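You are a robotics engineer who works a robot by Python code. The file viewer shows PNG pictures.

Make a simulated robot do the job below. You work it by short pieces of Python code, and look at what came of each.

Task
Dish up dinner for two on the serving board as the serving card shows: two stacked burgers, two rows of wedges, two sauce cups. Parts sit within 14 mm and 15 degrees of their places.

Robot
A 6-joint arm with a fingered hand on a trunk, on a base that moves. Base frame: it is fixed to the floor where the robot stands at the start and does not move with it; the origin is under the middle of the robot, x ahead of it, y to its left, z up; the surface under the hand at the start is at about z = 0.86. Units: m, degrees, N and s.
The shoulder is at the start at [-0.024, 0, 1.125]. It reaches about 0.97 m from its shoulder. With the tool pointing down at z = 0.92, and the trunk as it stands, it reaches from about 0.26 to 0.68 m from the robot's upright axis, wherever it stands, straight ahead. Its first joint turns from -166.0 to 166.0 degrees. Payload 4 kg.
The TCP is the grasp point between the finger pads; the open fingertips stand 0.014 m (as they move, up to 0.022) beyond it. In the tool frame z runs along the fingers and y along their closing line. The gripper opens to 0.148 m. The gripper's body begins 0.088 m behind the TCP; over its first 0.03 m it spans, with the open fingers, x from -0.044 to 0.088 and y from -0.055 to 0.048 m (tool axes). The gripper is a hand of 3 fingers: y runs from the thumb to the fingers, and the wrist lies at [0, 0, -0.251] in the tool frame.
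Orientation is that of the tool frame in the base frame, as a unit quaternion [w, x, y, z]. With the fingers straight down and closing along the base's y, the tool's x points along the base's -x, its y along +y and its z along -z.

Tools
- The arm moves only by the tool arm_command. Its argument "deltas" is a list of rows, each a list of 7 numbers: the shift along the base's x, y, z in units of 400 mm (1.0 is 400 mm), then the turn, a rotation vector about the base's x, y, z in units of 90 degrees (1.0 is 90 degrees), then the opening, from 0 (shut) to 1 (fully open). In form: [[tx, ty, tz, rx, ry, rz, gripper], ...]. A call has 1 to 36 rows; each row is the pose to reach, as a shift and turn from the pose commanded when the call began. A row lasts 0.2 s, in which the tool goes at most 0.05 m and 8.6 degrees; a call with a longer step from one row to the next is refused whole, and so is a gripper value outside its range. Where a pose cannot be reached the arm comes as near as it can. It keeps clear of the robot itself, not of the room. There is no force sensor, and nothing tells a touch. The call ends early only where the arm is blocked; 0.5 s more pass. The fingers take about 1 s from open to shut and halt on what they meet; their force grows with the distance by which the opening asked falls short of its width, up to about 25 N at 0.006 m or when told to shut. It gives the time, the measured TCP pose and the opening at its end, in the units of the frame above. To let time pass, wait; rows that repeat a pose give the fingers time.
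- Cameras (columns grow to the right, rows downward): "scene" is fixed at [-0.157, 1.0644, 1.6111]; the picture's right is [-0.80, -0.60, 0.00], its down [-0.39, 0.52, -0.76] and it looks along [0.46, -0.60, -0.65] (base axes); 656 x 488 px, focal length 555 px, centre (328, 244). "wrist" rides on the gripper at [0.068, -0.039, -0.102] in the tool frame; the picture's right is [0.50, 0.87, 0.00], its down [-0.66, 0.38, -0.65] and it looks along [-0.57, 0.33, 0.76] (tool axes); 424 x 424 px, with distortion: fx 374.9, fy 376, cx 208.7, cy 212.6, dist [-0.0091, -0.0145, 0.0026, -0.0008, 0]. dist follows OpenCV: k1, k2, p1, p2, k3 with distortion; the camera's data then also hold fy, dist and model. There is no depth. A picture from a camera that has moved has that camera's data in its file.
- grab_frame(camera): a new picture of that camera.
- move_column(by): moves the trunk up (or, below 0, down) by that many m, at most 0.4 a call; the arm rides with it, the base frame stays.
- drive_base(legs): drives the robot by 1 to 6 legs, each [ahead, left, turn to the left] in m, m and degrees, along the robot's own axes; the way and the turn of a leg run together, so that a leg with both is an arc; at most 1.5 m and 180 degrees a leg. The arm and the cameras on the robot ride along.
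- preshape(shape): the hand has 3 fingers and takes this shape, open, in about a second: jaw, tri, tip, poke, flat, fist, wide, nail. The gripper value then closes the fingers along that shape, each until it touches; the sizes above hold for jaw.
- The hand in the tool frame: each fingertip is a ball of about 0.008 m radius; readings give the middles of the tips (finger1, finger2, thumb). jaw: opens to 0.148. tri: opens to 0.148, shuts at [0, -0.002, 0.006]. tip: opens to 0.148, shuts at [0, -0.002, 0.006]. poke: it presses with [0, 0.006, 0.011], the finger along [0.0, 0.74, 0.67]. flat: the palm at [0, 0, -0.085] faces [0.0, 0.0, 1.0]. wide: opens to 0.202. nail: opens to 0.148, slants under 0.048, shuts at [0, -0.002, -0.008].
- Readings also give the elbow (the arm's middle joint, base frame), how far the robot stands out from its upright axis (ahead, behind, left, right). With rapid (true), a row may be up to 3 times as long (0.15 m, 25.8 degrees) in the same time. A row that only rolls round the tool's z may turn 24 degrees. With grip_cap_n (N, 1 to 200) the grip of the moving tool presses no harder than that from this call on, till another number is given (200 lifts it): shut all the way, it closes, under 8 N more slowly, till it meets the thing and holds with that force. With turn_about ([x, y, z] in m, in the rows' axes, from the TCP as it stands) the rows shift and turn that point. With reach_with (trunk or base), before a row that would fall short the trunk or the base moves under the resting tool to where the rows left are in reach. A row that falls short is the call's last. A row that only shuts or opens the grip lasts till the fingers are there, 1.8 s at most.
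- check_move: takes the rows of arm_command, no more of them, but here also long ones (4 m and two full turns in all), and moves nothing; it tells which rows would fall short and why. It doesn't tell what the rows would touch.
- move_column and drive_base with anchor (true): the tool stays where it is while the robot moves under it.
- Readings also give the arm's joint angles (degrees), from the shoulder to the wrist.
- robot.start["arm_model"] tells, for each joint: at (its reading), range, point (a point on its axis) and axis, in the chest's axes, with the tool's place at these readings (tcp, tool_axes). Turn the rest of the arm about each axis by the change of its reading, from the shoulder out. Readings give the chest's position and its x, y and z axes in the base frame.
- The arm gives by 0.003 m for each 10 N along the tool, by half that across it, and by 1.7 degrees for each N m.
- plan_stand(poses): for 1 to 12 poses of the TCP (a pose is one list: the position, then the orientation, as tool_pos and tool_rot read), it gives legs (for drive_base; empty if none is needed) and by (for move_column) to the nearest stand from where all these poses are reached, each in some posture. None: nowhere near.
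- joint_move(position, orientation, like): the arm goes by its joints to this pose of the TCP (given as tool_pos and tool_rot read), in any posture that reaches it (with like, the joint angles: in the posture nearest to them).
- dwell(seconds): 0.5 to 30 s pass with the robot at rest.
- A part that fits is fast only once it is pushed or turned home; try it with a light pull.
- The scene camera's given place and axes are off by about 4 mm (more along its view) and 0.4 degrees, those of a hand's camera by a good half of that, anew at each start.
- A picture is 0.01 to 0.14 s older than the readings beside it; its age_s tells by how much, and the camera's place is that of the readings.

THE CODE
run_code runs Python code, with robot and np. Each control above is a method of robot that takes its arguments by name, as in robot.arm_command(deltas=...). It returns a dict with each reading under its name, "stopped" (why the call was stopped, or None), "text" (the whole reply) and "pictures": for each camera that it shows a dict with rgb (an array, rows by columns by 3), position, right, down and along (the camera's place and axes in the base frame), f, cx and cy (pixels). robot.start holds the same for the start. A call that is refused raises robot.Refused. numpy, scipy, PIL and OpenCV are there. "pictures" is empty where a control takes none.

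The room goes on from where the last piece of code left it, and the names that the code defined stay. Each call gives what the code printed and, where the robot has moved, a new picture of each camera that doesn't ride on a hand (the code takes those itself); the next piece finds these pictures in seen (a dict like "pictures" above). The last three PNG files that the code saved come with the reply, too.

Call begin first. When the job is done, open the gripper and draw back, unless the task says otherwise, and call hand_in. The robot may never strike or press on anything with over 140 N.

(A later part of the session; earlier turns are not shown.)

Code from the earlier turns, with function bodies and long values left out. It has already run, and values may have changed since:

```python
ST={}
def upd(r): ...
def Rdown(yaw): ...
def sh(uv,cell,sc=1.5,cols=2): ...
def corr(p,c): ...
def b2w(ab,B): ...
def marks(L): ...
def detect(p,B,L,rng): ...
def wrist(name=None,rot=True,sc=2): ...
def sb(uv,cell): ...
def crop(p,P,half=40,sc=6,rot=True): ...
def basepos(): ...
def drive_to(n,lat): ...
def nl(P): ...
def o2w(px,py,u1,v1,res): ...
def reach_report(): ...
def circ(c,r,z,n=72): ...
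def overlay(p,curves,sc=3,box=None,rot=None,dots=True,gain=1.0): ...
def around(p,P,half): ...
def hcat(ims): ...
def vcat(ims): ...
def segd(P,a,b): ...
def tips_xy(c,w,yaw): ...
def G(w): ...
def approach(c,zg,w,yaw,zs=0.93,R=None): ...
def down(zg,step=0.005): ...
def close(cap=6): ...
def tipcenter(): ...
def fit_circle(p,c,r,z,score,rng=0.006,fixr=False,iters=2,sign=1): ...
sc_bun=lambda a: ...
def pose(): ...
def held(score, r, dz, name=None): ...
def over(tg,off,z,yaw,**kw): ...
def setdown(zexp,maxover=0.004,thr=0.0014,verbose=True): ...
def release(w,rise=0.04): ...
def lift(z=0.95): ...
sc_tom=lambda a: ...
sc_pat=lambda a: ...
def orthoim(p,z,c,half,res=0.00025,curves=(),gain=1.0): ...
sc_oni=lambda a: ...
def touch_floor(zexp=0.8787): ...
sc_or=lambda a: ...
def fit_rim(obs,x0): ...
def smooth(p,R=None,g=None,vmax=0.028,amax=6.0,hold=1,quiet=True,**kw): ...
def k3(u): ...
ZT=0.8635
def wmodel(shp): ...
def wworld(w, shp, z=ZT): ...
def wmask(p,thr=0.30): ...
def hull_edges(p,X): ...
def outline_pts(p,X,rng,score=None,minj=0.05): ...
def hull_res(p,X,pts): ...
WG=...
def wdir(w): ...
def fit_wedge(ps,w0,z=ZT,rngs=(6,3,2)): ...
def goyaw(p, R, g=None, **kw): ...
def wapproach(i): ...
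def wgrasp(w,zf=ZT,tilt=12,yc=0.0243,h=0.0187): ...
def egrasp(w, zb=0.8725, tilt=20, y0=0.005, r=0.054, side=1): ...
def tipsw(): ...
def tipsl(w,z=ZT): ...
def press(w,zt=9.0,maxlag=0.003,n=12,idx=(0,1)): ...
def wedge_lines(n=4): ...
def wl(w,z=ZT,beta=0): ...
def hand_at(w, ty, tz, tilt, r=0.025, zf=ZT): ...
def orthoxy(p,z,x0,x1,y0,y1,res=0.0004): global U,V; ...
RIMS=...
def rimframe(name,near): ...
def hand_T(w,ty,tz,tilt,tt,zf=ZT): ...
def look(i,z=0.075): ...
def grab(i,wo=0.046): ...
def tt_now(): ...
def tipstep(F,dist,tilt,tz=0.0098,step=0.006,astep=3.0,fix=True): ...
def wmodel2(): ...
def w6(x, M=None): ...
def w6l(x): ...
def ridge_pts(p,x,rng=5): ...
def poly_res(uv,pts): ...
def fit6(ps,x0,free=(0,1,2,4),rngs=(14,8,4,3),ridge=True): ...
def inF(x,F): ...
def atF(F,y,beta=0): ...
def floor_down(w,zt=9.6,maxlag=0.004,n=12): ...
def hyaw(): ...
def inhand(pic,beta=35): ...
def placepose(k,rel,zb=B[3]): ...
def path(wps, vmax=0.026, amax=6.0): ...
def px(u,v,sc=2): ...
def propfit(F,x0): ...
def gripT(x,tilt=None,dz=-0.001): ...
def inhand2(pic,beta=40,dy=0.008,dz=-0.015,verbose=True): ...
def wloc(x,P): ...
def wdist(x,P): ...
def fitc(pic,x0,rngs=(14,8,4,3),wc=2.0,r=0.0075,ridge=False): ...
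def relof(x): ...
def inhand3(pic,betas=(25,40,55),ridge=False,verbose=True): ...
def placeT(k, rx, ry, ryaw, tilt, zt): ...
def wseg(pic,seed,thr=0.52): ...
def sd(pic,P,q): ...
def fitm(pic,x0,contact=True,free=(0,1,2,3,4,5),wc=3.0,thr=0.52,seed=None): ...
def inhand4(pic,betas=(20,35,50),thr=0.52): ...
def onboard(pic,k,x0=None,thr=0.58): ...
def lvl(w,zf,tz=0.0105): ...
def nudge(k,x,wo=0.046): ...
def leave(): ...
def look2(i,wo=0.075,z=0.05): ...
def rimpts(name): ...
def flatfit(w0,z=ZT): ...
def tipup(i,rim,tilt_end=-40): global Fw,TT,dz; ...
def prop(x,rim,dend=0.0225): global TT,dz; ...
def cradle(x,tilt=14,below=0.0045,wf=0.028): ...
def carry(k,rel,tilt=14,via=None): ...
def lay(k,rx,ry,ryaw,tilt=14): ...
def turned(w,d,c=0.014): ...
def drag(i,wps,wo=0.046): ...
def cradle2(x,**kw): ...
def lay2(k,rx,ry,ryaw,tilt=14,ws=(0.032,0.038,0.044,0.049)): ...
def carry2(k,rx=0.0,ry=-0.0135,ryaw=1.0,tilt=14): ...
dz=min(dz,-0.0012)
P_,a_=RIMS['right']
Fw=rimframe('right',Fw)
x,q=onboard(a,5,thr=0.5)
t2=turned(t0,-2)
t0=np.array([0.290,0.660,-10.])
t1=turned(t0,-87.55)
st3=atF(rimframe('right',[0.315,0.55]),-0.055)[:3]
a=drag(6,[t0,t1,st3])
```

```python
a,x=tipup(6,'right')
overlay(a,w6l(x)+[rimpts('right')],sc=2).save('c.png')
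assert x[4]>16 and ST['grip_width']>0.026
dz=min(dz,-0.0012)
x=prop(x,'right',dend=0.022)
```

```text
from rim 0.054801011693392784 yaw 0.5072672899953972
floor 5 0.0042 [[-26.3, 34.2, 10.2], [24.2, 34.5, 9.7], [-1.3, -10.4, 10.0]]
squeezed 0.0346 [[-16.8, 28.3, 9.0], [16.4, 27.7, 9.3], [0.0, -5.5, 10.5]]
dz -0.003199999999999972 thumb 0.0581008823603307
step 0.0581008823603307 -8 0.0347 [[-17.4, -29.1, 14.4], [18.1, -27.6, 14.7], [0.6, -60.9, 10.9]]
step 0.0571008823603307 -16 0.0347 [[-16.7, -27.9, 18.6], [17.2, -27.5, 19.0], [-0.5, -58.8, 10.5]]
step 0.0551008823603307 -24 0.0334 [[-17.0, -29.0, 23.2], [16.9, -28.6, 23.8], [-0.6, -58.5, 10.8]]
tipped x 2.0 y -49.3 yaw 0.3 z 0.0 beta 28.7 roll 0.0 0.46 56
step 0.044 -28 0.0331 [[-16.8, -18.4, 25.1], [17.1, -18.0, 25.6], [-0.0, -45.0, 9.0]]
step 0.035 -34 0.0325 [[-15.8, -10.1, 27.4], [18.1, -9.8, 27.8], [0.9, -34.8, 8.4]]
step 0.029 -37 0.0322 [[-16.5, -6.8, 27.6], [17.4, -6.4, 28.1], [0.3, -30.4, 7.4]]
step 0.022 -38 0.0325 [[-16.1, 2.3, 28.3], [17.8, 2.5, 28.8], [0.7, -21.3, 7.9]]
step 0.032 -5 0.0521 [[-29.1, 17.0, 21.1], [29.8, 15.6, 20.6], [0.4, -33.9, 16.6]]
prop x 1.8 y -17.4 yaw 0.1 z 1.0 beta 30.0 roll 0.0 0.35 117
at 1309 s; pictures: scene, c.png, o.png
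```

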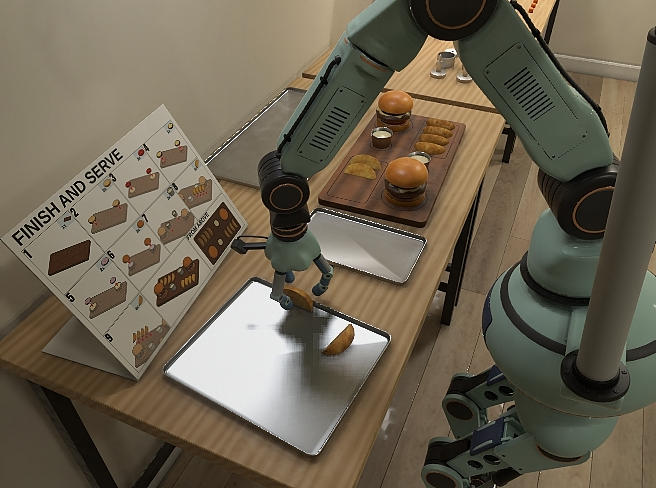

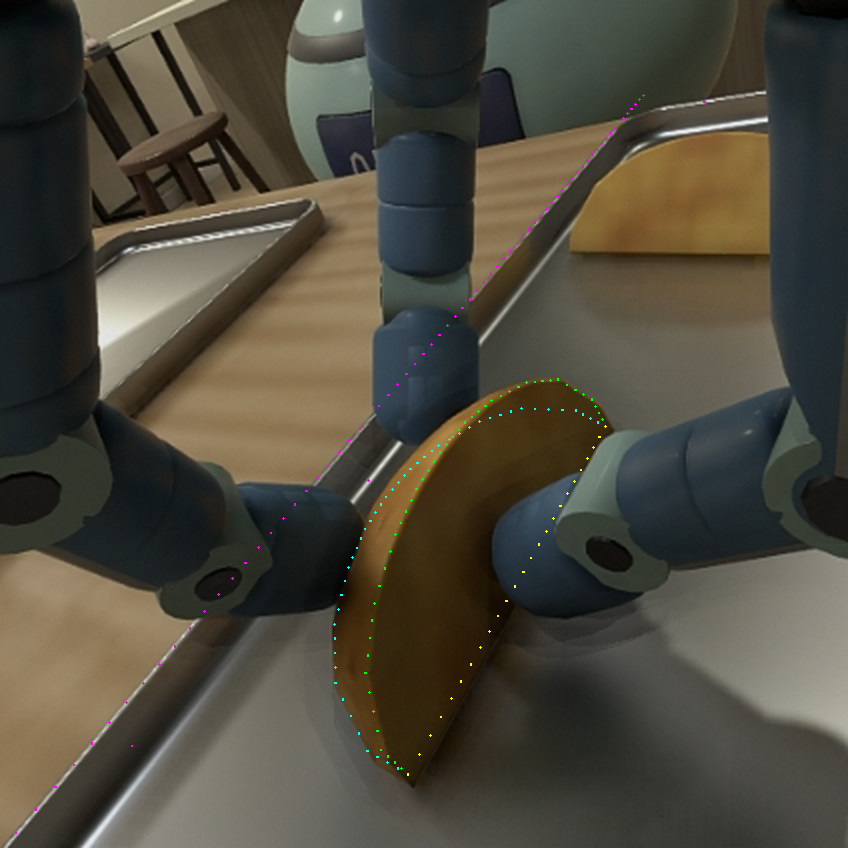

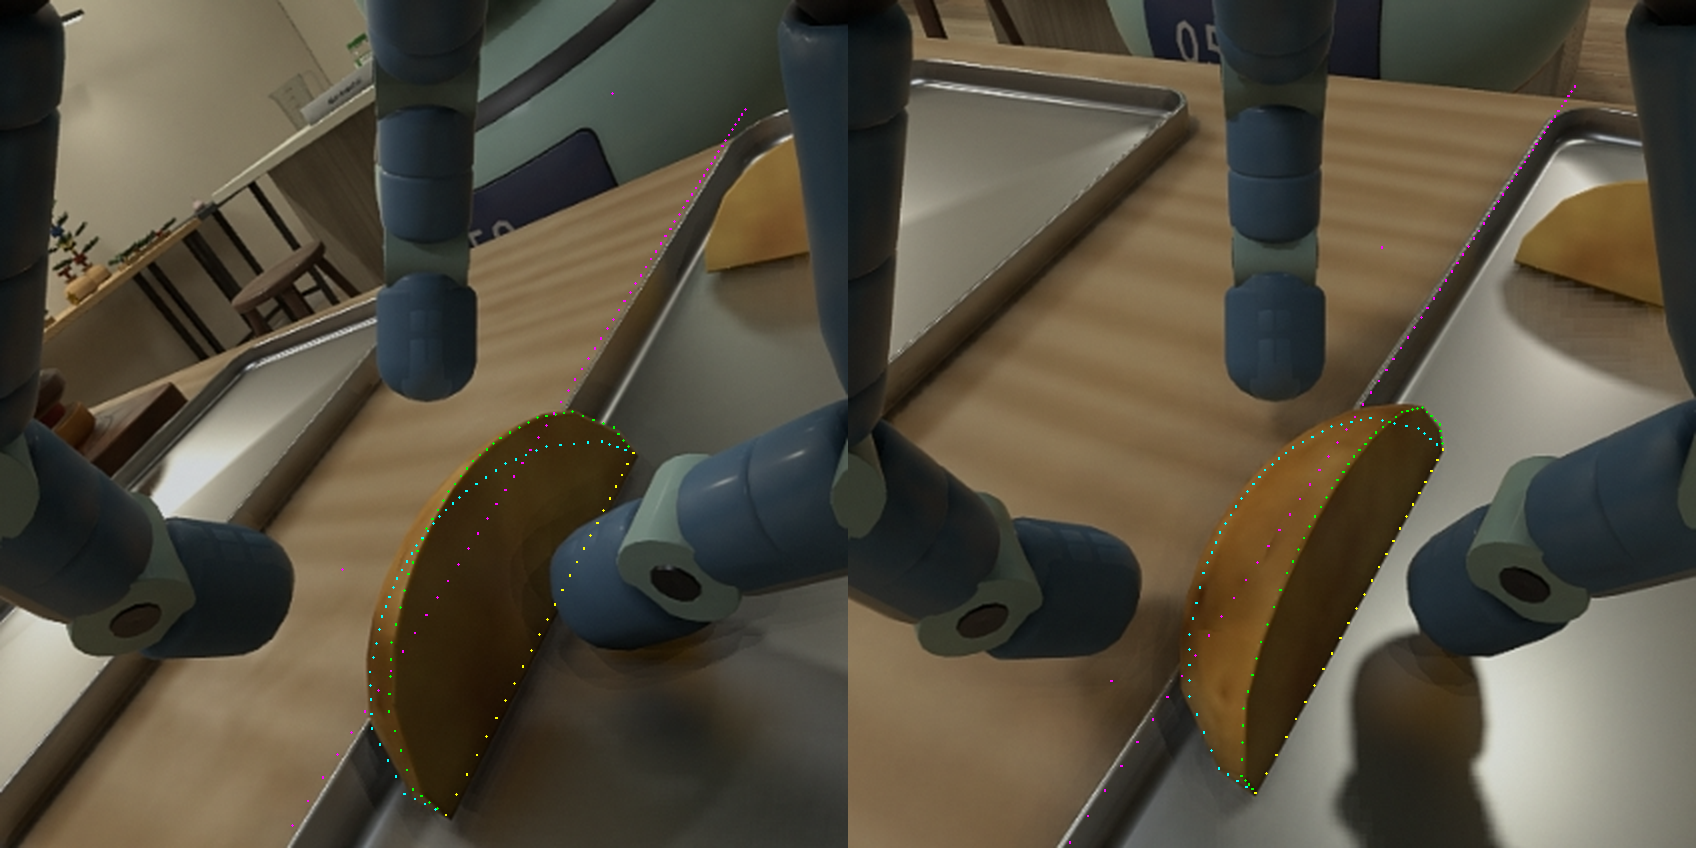

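```python
x[:2]-=wdir(Fw)[0][:2]*0.0015
a=cradle2(x)
```

```text
open [[-30.5, 35.2, 6.7], [28.8, 34.5, 6.2], [-1.1, -14.4, 19.1]]
0.042 0.0405 [[-24.3, 30.8, 8.4], [22.9, 31.2, 9.0], [-1.0, -8.8, 17.1]]
0.035 0.0279 [[-15.3, 27.4, 10.5], [12.8, 27.4, 10.5], [-0.9, -1.5, 16.4]]
0.031 0.0315 [[-20.6, 28.4, 8.2], [19.5, 29.0, 9.2], [-0.0, -5.3, 16.2]]
0.028 0.0275 [[-18.8, 28.3, 8.1], [18.4, 29.1, 8.0], [-0.7, -2.3, 15.1]]
0.0282 [[-20.8, 28.7, 27.2], [17.6, 28.5, 26.7], [-1.5, -3.0, 33.7]]
0.0282 [[0.0192, 0.0113, 0.0052], [-0.0192, 0.0114, 0.0057], [-0.0003, -0.0209, 0.0065]]
at 1319 s; pictures: scene, o.png
```

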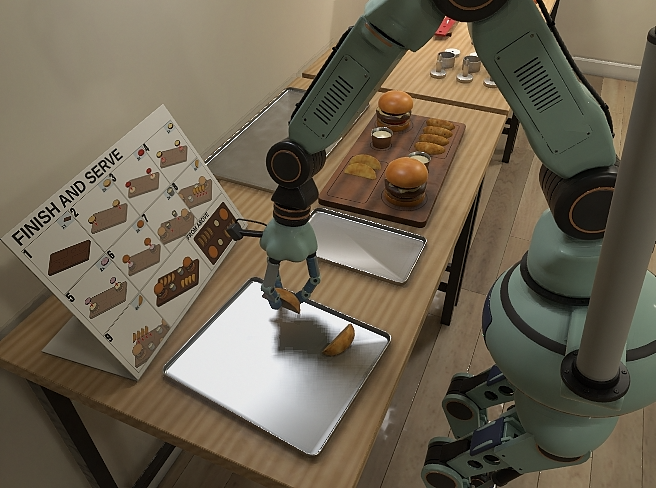

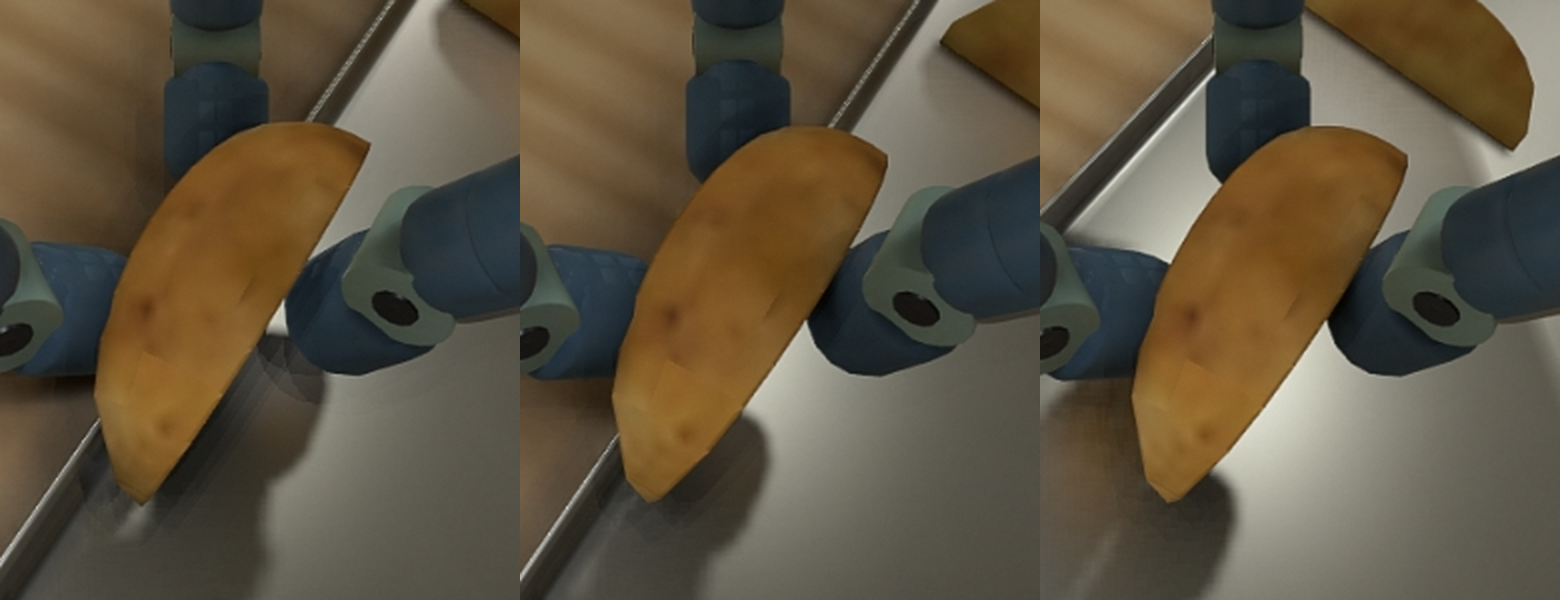

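```python
a=carry2(6,ryaw=1.0)
a=lay2(6,0.0,-0.0135,1.0)
x,q=onboard(a,6,thr=0.5)
```

```text
every row is in reach
0.0282 [31.4, 33.4, 0.0, 97.8, 20.3, 51.9, 43.6] [[-17.9, 24.6, 28.8], [20.4, 23.8, 28.3], [0.9, -7.3, 35.5]]
[[-19.8, 22.5, 10.2], [18.6, 21.7, 9.7], [-0.9, -9.4, 16.8]]
0.032 0.0318 [[-20.8, 23.5, 9.0], [20.9, 21.5, 9.6], [-1.2, -12.4, 18.6]]
0.038 0.0374 [[-23.0, 23.9, 9.0], [22.8, 23.6, 8.9], [-0.5, -14.7, 19.0]]
0.044 0.0448 [[-26.5, 26.0, 8.8], [26.7, 26.2, 9.8], [-0.5, -18.5, 19.9]]
0.049 0.0491 [[-29.5, 29.4, 10.7], [27.0, 27.2, 10.8], [-0.9, -19.1, 21.7]]
[[-29.3, 30.0, 10.6], [29.1, 29.1, 10.3], [0.1, -16.6, 21.2]]
wedge 6 dx -0.2 dy 0.1 yaw -3.8 err 1.2
at 1335 s; pictures: scene, c.png, o.png, p.png
```

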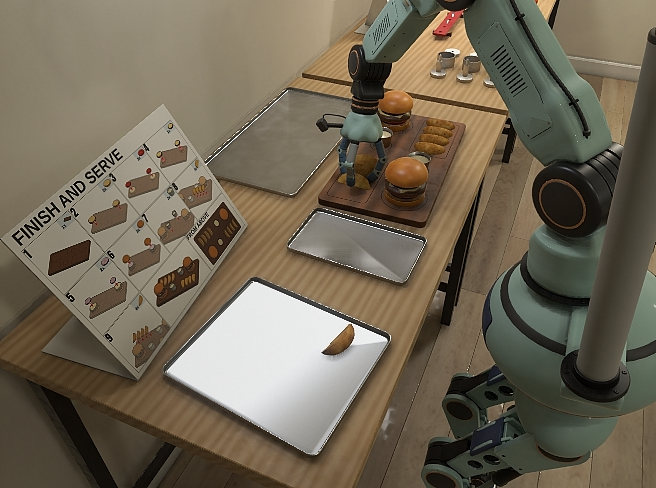

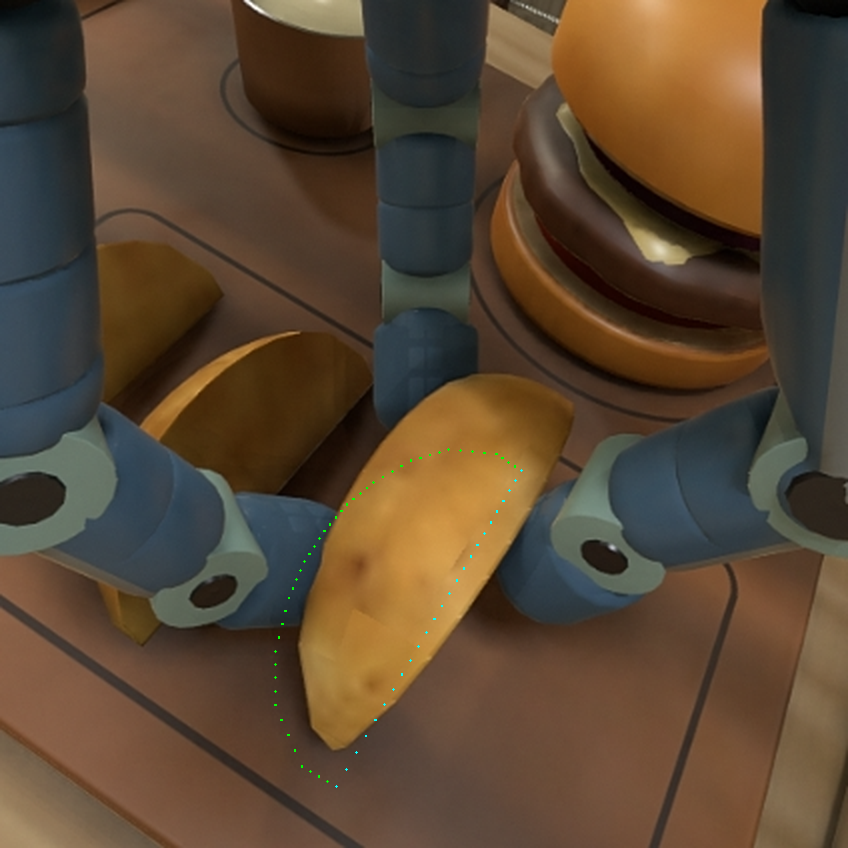

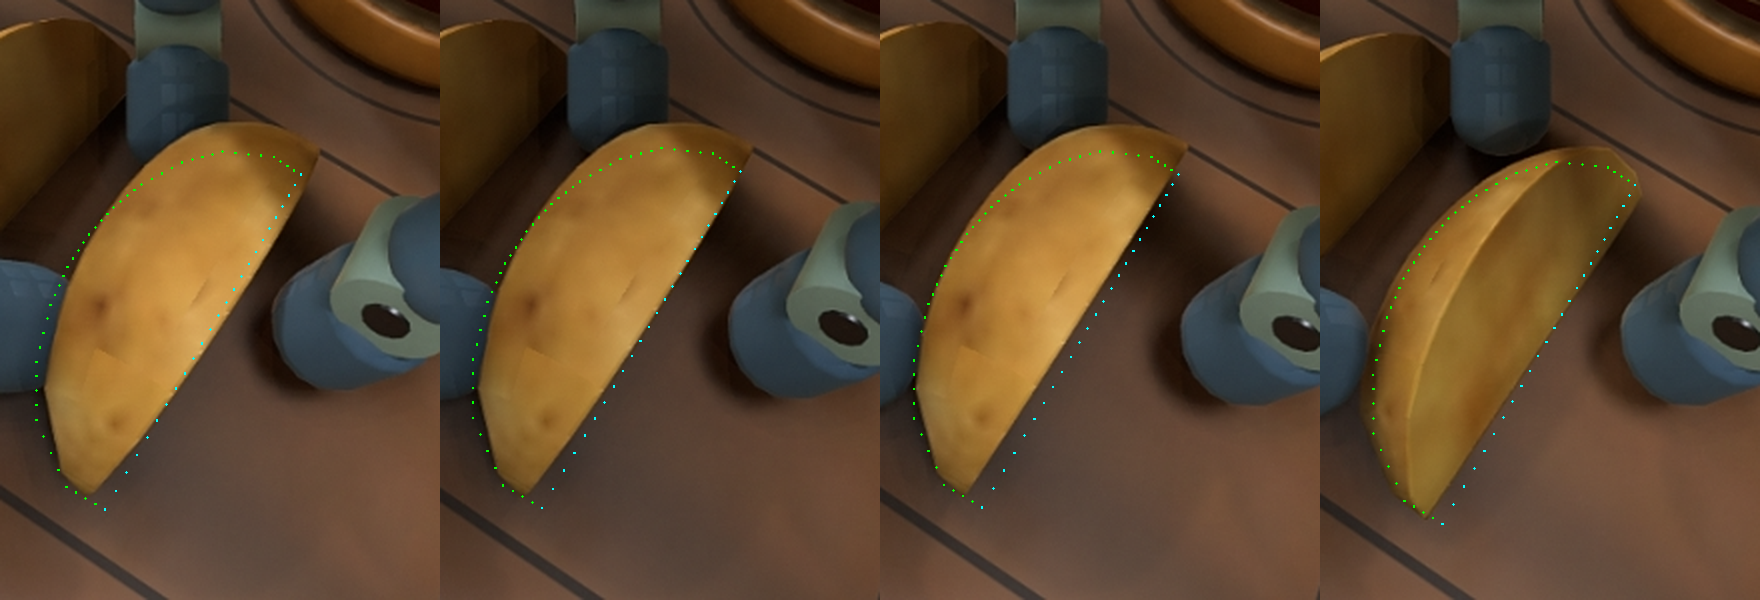

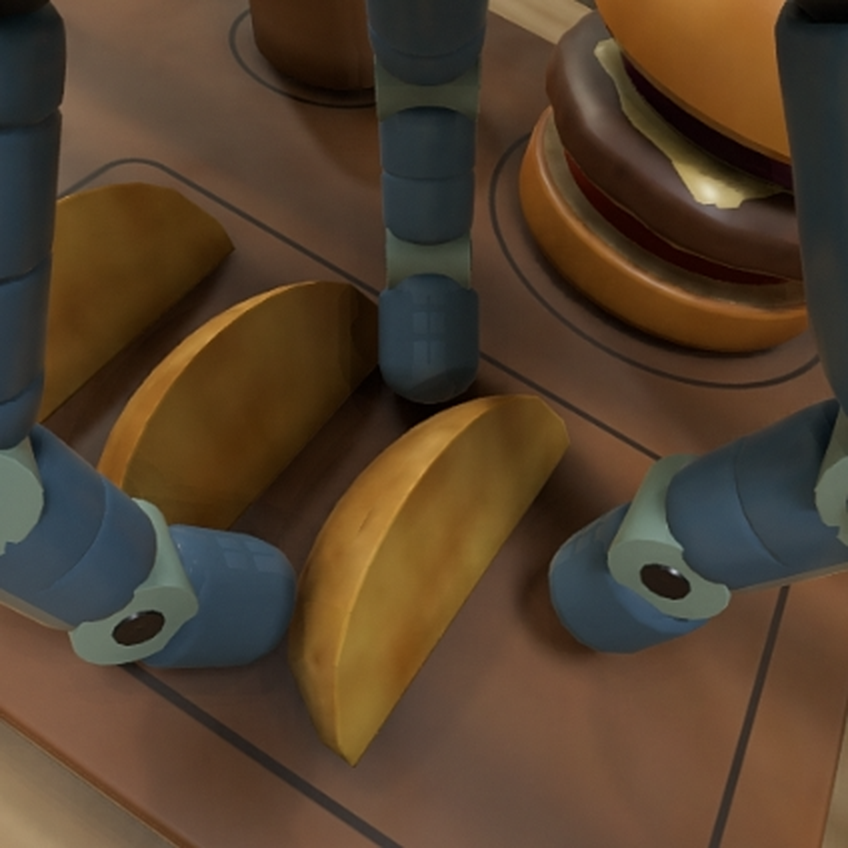

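```python
leave()
goyaw([0.32,0.42,1.05],Rdown(-60),G(0.06))
goyaw([0.27,0.52,1.02],Rdown(20),G(0.06))
a=look2(7); overlay(a,w6l(np.r_[WG[7],ZT,0,0])+[rimpts('right')+rimpts('near')],sc=2).save('p.png'); print(ST['joint angles'])
t0=np.array([0.245,0.585,178.]); t1=turned(t0,100); t2=np.r_[t1[:2]+wdir(t1)[1][:2]*0.06,98]
a=drag(7,[t0,t1,t2])
t1=turned(WG[7],50); t2=turned(WG[7],0); t3=np.r_[t2[:2]+[0.06,0],-4]
a=drag(7,[t1,t2,t3])
overlay(a,w6l(np.r_[WG[7],ZT,0,0]),sc=2).save('c.png')
t1=turned(WG[7],-87.55); st3=atF(rimframe('right',t1),-0.055)[:3]; st3[2]-=4; print(t1,st3)
a=drag(7,[t1,st3])
```

```text
wedge [   0.2064    0.5674 -179.9676] -> [   0.2053    0.5692 -180.0419] 0.45 57
[-37.9, 15.0, 0.0, 129.1, -9.4, 30.0, -120.7]
held 0.0281 [[-16.5, 30.8, 10.8], [16.6, 31.0, 11.3], [-0.5, -0.7, 10.3]]
dragged 0.0269 [[-15.0, 30.1, 12.3], [18.1, 30.3, 12.8], [0.7, -0.2, 11.0]]
dragged 0.0276 [[-16.1, 30.4, 14.6], [15.8, 32.9, 13.7], [0.2, 2.0, 13.7]]
dragged 0.0276 [[-15.2, 27.3, 13.5], [16.6, 28.3, 12.6], [-0.6, -2.0, 12.5]]
now [  0.2208   0.6274 104.7911] 0.47 57
held 0.0307 [[-15.2, 29.9, 12.2], [15.2, 30.1, 12.4], [-0.0, -0.6, 10.8]]
dragged 0.0292 [[-14.7, 26.4, 16.2], [14.1, 28.0, 15.6], [-0.7, -2.2, 13.6]]
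dragged 0.0299 [[-16.9, 27.0, 14.0], [13.7, 28.3, 14.2], [-0.7, -1.6, 14.8]]
dragged 0.0292 [[-13.9, 26.4, 15.6], [16.7, 25.5, 15.4], [-0.1, -1.2, 15.8]]
now [ 0.2573  0.6406 -1.7192] 0.7 48
[  0.2707   0.6542 -87.55  ] [  0.279   0.581 -87.55 ]
held 0.0288 [[-13.3, 30.3, 14.9], [13.9, 31.4, 14.0], [0.3, 1.1, 12.3]]
dragged 0.0295 [[-16.3, 29.2, 15.0], [14.5, 30.4, 14.4], [-1.1, 0.9, 13.7]]
dragged 0.0297 [[-15.9, 28.9, 14.4], [16.0, 29.0, 14.5], [-0.8, 0.5, 12.9]]
now [  0.2814   0.5819 -83.1001] 0.44 55
at 1392 s; pictures: scene, p.png, c.png, d.png
```

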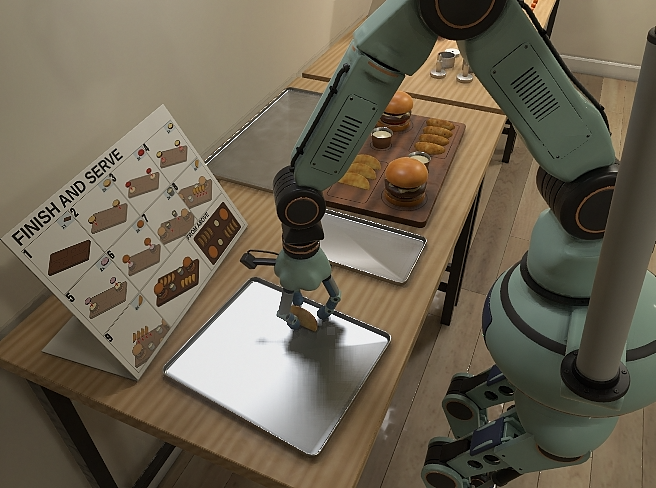

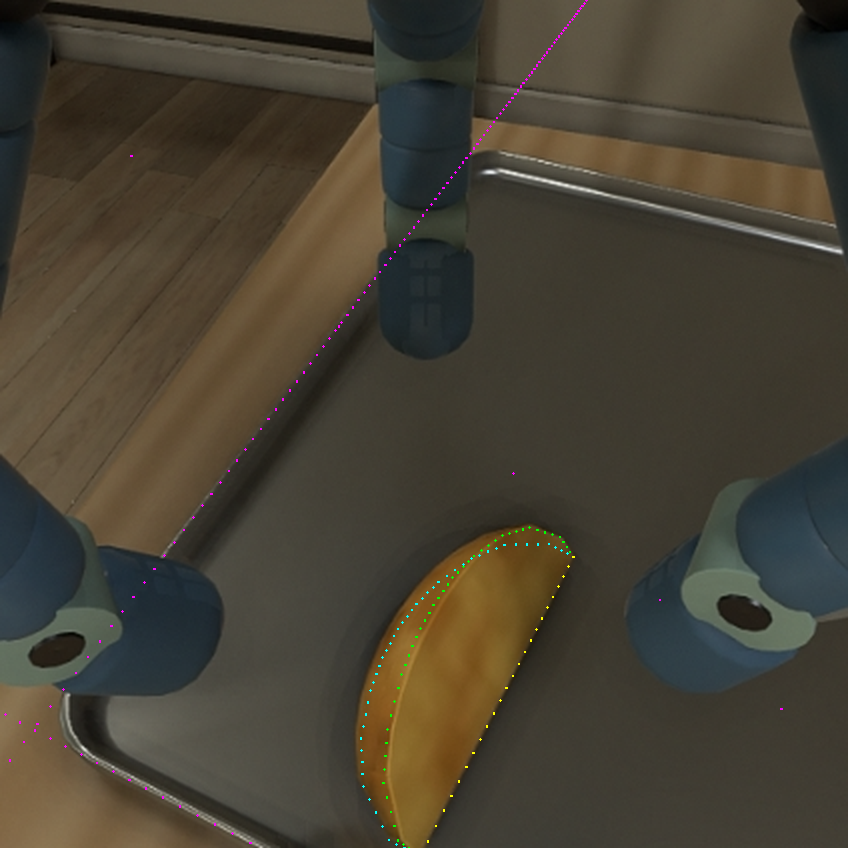

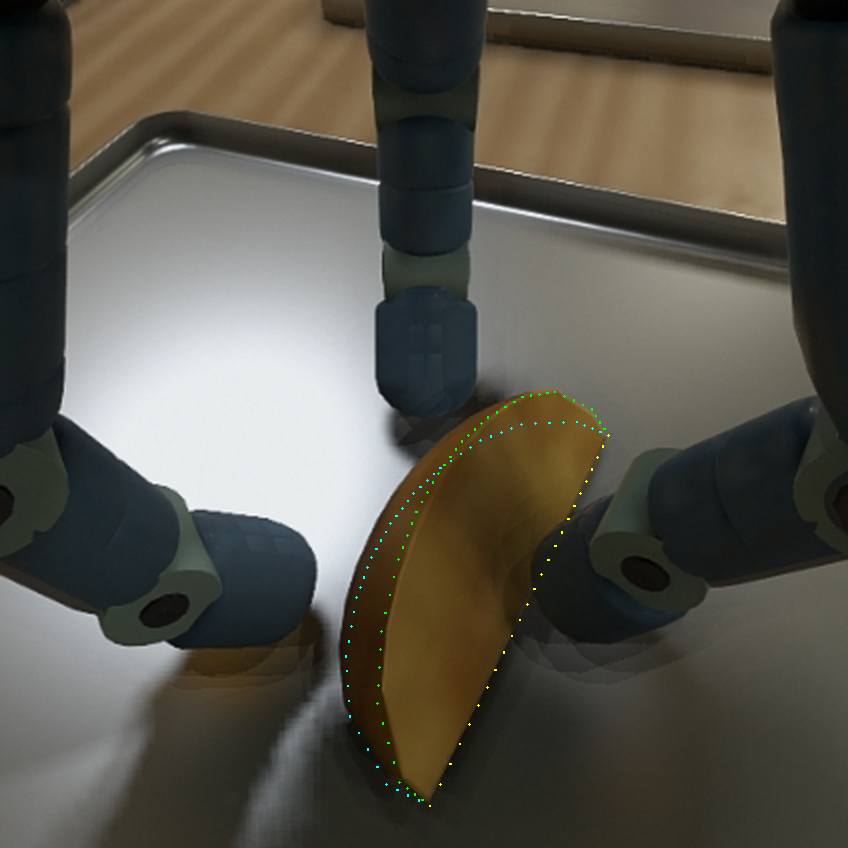

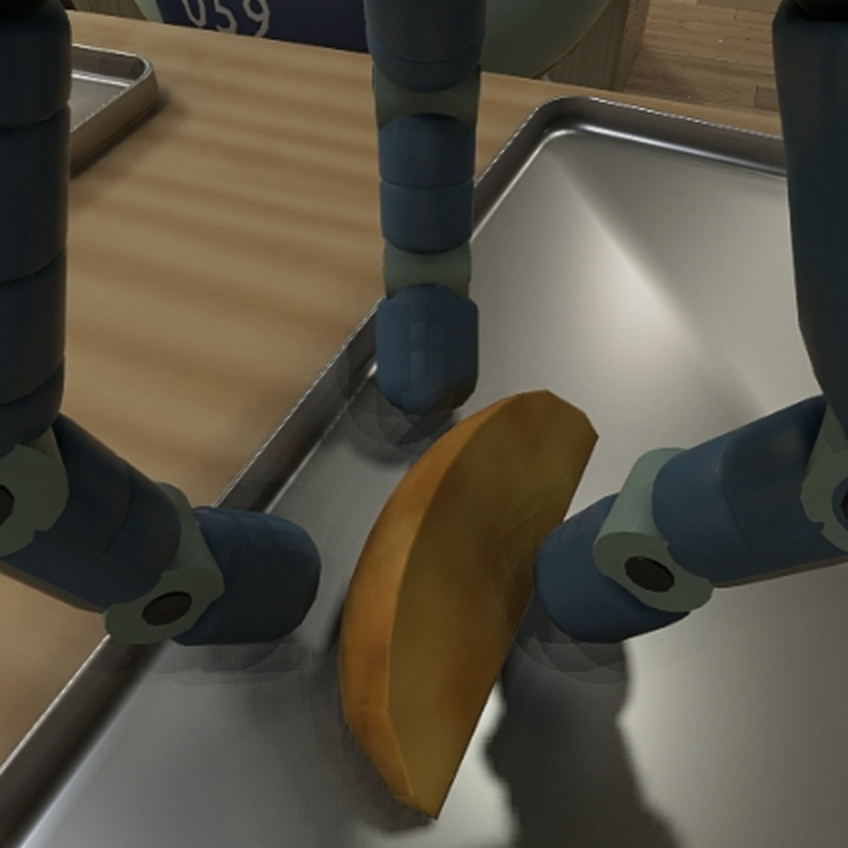

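```python
a,x=tipup(7,'right')
overlay(a,w6l(x)+[rimpts('right')],sc=2).save('c.png')
assert x[4]>16 and ST['grip_width']>0.026
dz=min(dz,-0.0012)
x=prop(x,'right',dend=0.0225)
```

```text
from rim 0.05566668424327015 yaw 0.4499111386734427
floor 6 0.0048 [[-25.2, 35.4, 9.5], [26.1, 35.3, 9.0], [0.8, -8.4, 11.0]]
squeezed 0.0328 [[-16.3, 30.4, 9.3], [16.7, 31.1, 9.2], [0.7, -1.4, 8.5]]
dz -0.004199999999999973 thumb 0.05756662566593655
step 0.05756662566593655 -8 0.0334 [[-17.3, -24.7, 13.6], [19.6, -24.0, 13.3], [1.3, -56.7, 10.9]]
step 0.05656662566593655 -16 0.0339 [[-16.6, -25.4, 17.6], [20.3, -24.7, 17.5], [1.3, -56.3, 9.7]]
step 0.05456662566593655 -24 0.0336 [[-16.8, -27.5, 21.2], [20.1, -26.6, 21.1], [1.1, -56.9, 9.0]]
tipped x 3.2 y -48.5 yaw 5.3 z 0.0 beta 23.9 roll 0.0 0.69 62
step 0.044 -28 0.0337 [[-17.0, -18.5, 24.4], [19.4, -16.4, 24.3], [1.3, -44.4, 8.3]]
step 0.035 -34 0.0334 [[-16.5, -10.8, 27.8], [19.9, -8.7, 27.9], [1.8, -35.0, 9.2]]
step 0.029 -37 0.0334 [[-18.0, -5.5, 29.1], [18.4, -3.5, 29.2], [0.2, -28.6, 9.1]]
step 0.0225 -38 0.0332 [[-17.0, 0.3, 29.2], [19.4, 2.2, 29.5], [1.2, -22.5, 8.8]]
step 0.032 -5 0.0519 [[-28.2, 17.6, 21.2], [30.5, 17.7, 20.2], [1.4, -33.3, 16.5]]
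prop x -0.3 y -18.2 yaw 0.1 z 3.7 beta 31.6 roll 0.0 0.48 126
at 1410 s; pictures: scene, c.png, o.png
```

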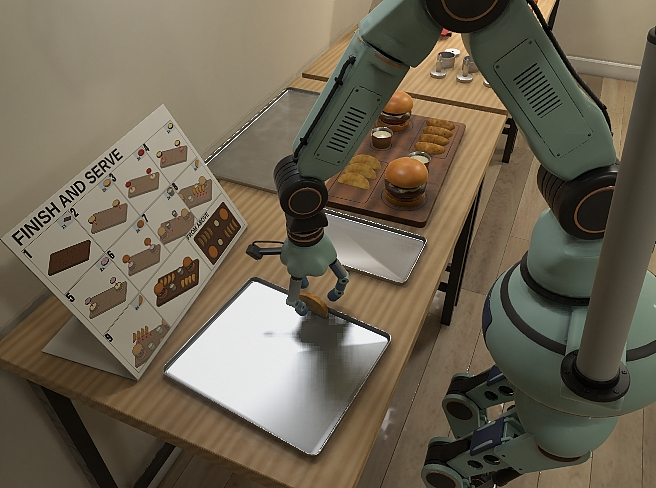

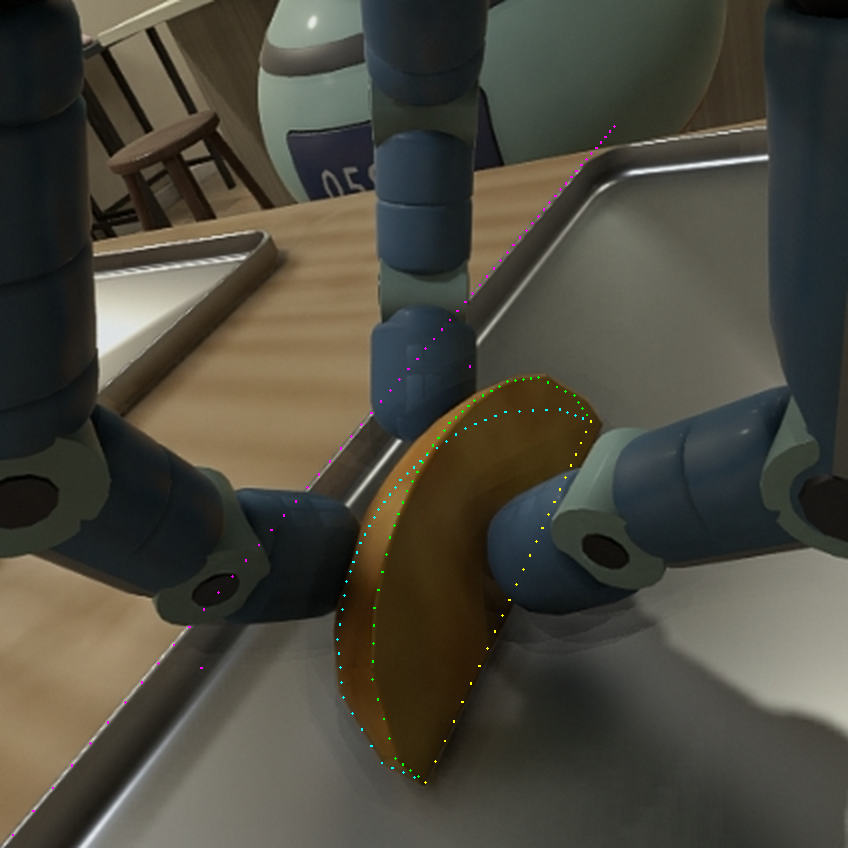

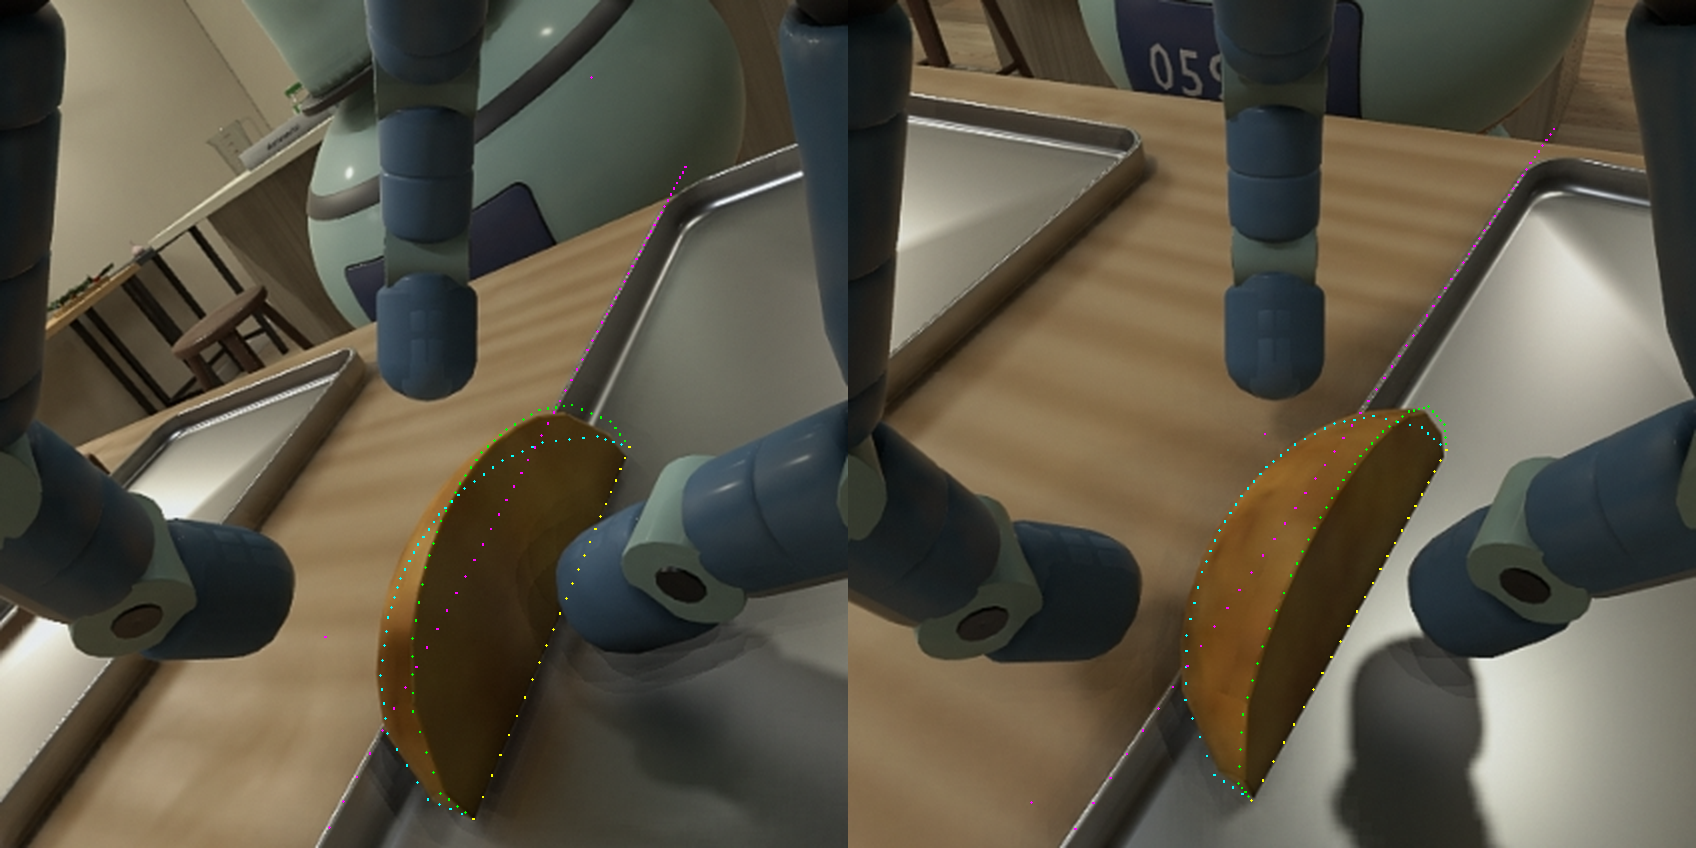

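```python
x[4]=30
a=cradle2(x)
```

```text
open [[-31.0, 35.6, 7.8], [27.7, 35.2, 6.2], [-1.5, -14.1, 19.5]]
0.042 0.0409 [[-26.8, 33.1, 7.2], [23.1, 32.1, 8.2], [-1.8, -8.2, 17.8]]
0.035 0.0329 [[-15.9, 28.0, 11.9], [12.0, 28.7, 12.2], [-1.9, -0.9, 19.0]]
0.031 0.0269 [[-17.1, 27.7, 9.7], [14.3, 28.3, 8.8], [-2.1, -2.3, 16.2]]
0.028 0.0291 [[-19.7, 29.1, 8.9], [17.4, 29.6, 7.7], [-1.7, -2.3, 16.7]]
0.0291 [[-20.7, 28.4, 27.6], [16.4, 28.8, 26.4], [-2.7, -3.1, 35.4]]
0.0292 [[0.0177, 0.0107, 0.0058], [-0.0194, 0.0113, 0.0066], [-0.0002, -0.0218, 0.0057]]
at 1420 s; pictures: scene, o.png
```

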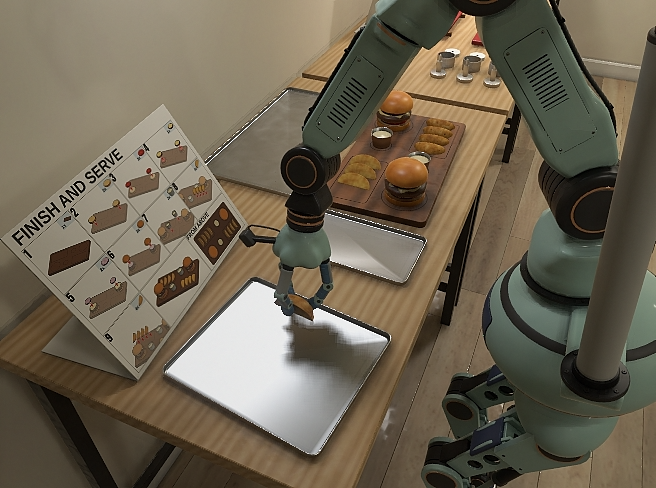

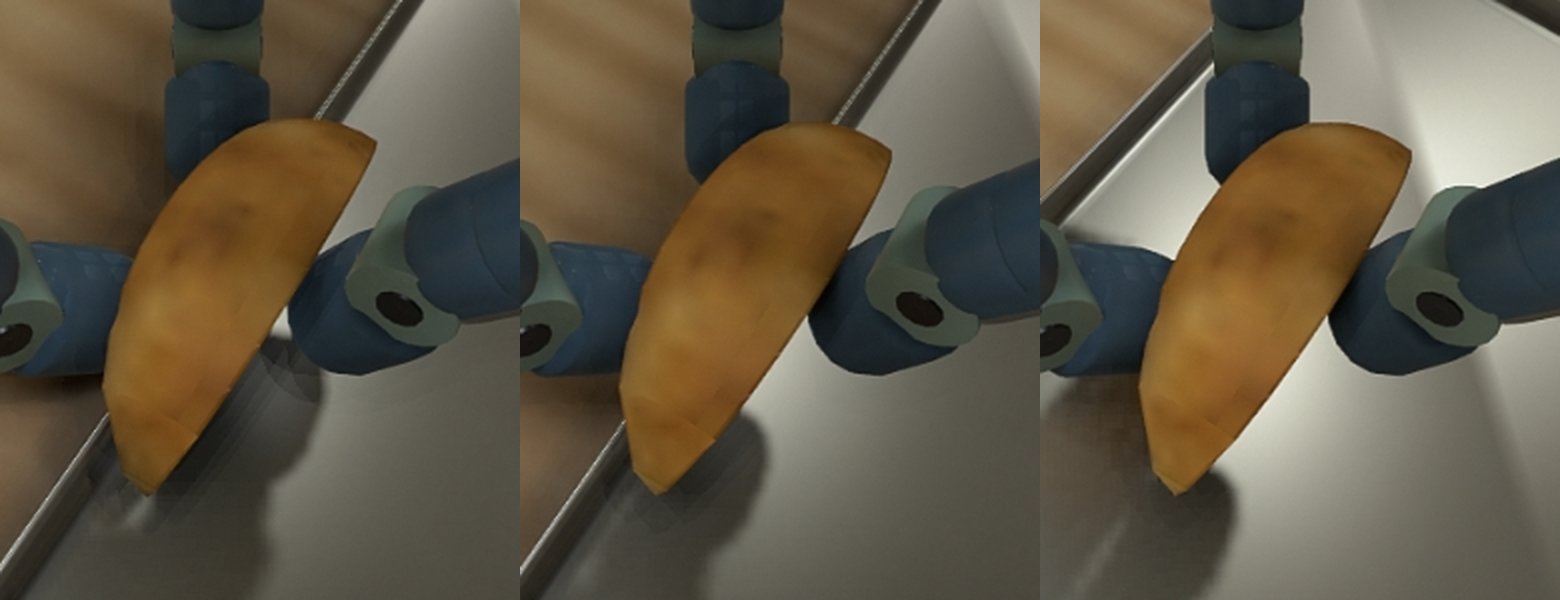

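```python
a=carry2(7,rx=0.0,ryaw=0.5)
```

```text
every row is in reach
0.0292 [27.3, 30.5, 0.0, 102.7, 20.8, 48.7, 45.9] [[-17.3, 23.6, 30.5], [19.8, 23.8, 29.5], [0.5, -8.0, 38.3]]
at 1427 s; pictures: scene, c.png
```

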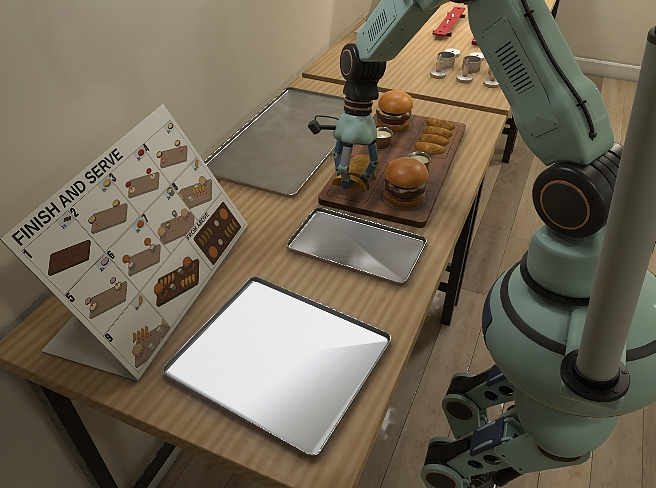

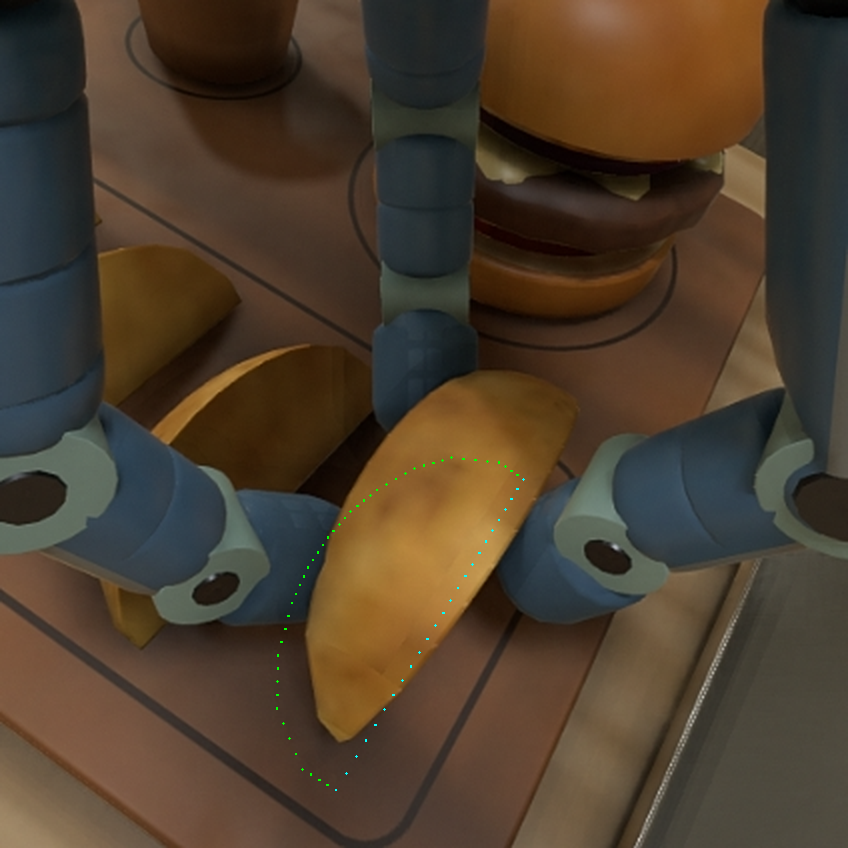

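```python
a=lay2(7,0.001,-0.0135,0.5)
x,q=onboard(a,7,thr=0.5)
```

```text
[[-17.9, 22.6, 10.4], [19.2, 22.7, 9.5], [-0.2, -9.1, 18.2]]
0.032 0.0336 [[-20.3, 23.5, 9.5], [20.5, 24.0, 11.1], [-0.4, -12.3, 18.4]]
0.038 0.0404 [[-24.6, 25.4, 9.4], [24.4, 25.0, 9.9], [-0.6, -14.7, 19.3]]
0.044 0.0458 [[-27.8, 26.1, 9.2], [24.6, 25.5, 9.2], [-1.8, -18.7, 20.4]]
0.049 0.0499 [[-28.4, 25.5, 10.4], [28.5, 26.6, 10.3], [-1.0, -20.6, 21.7]]
[[-29.1, 31.4, 10.6], [29.1, 31.1, 10.0], [-0.8, -15.2, 21.5]]
wedge 7 dx 2.6 dy -0.3 yaw 0.8 err 0.64
at 1434 s; pictures: scene, o.png, p.png
```

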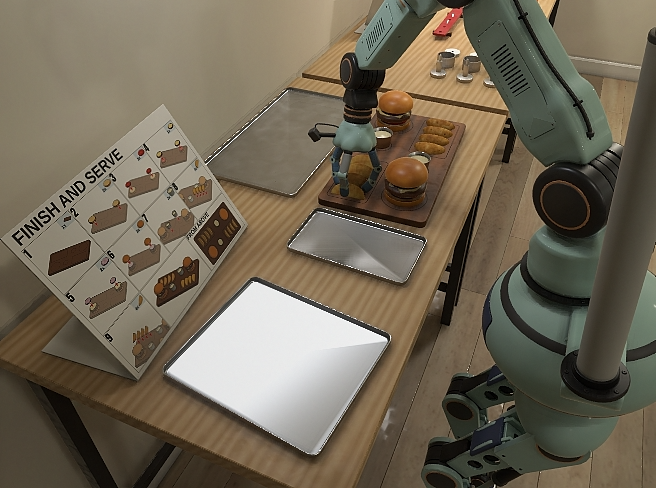

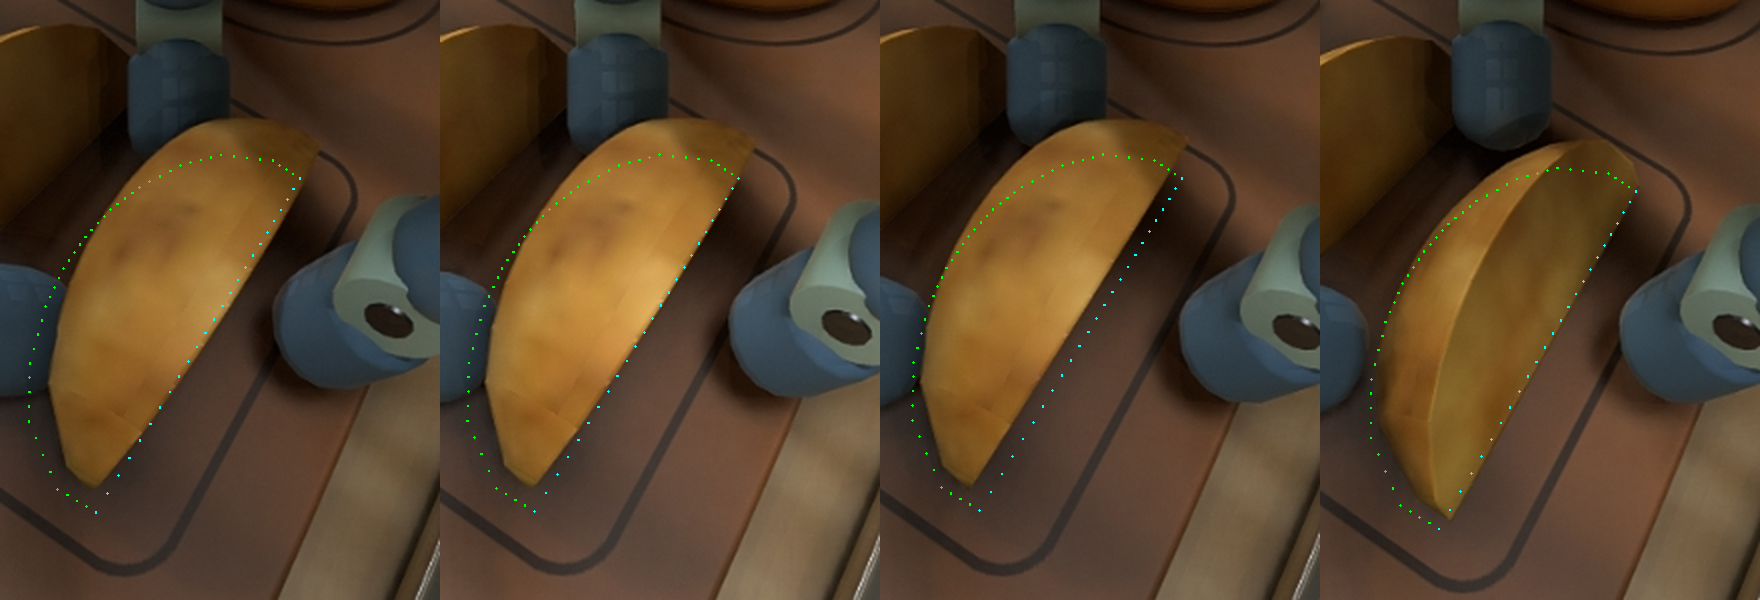

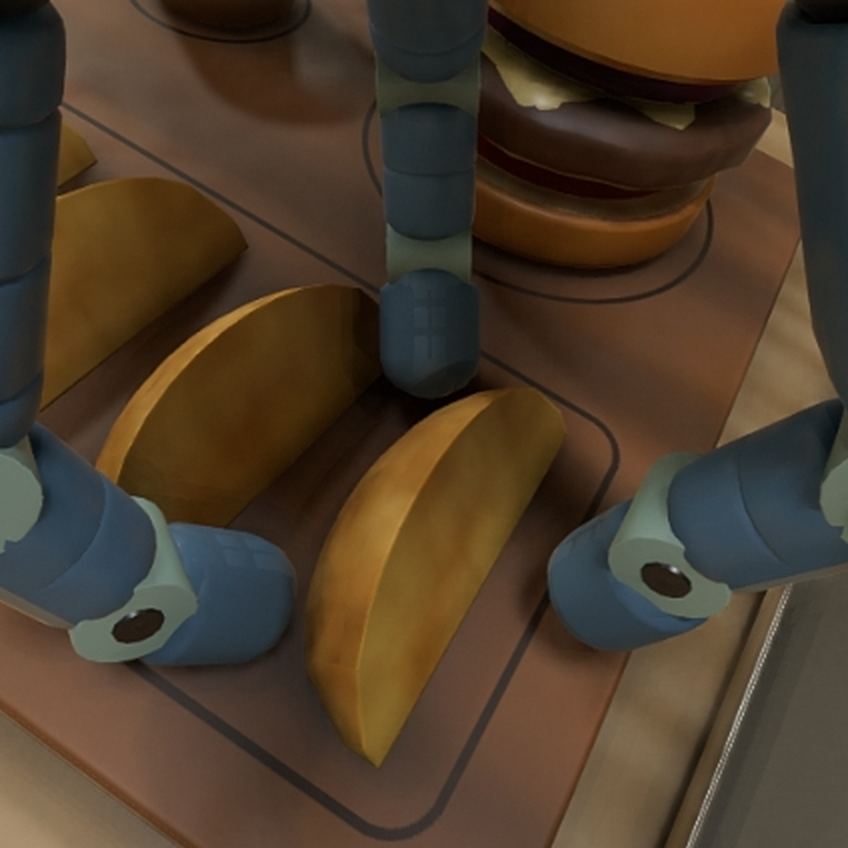

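```python
leave()
goyaw([0.40,0.22,1.10],Rdown(-60),G(0.148))
goyaw([0.40,0.22,1.10],Rdown(15),G(0.148))
a=wrist('o.png')
```

```text
at 1441 s; pictures: scene, o.png
```

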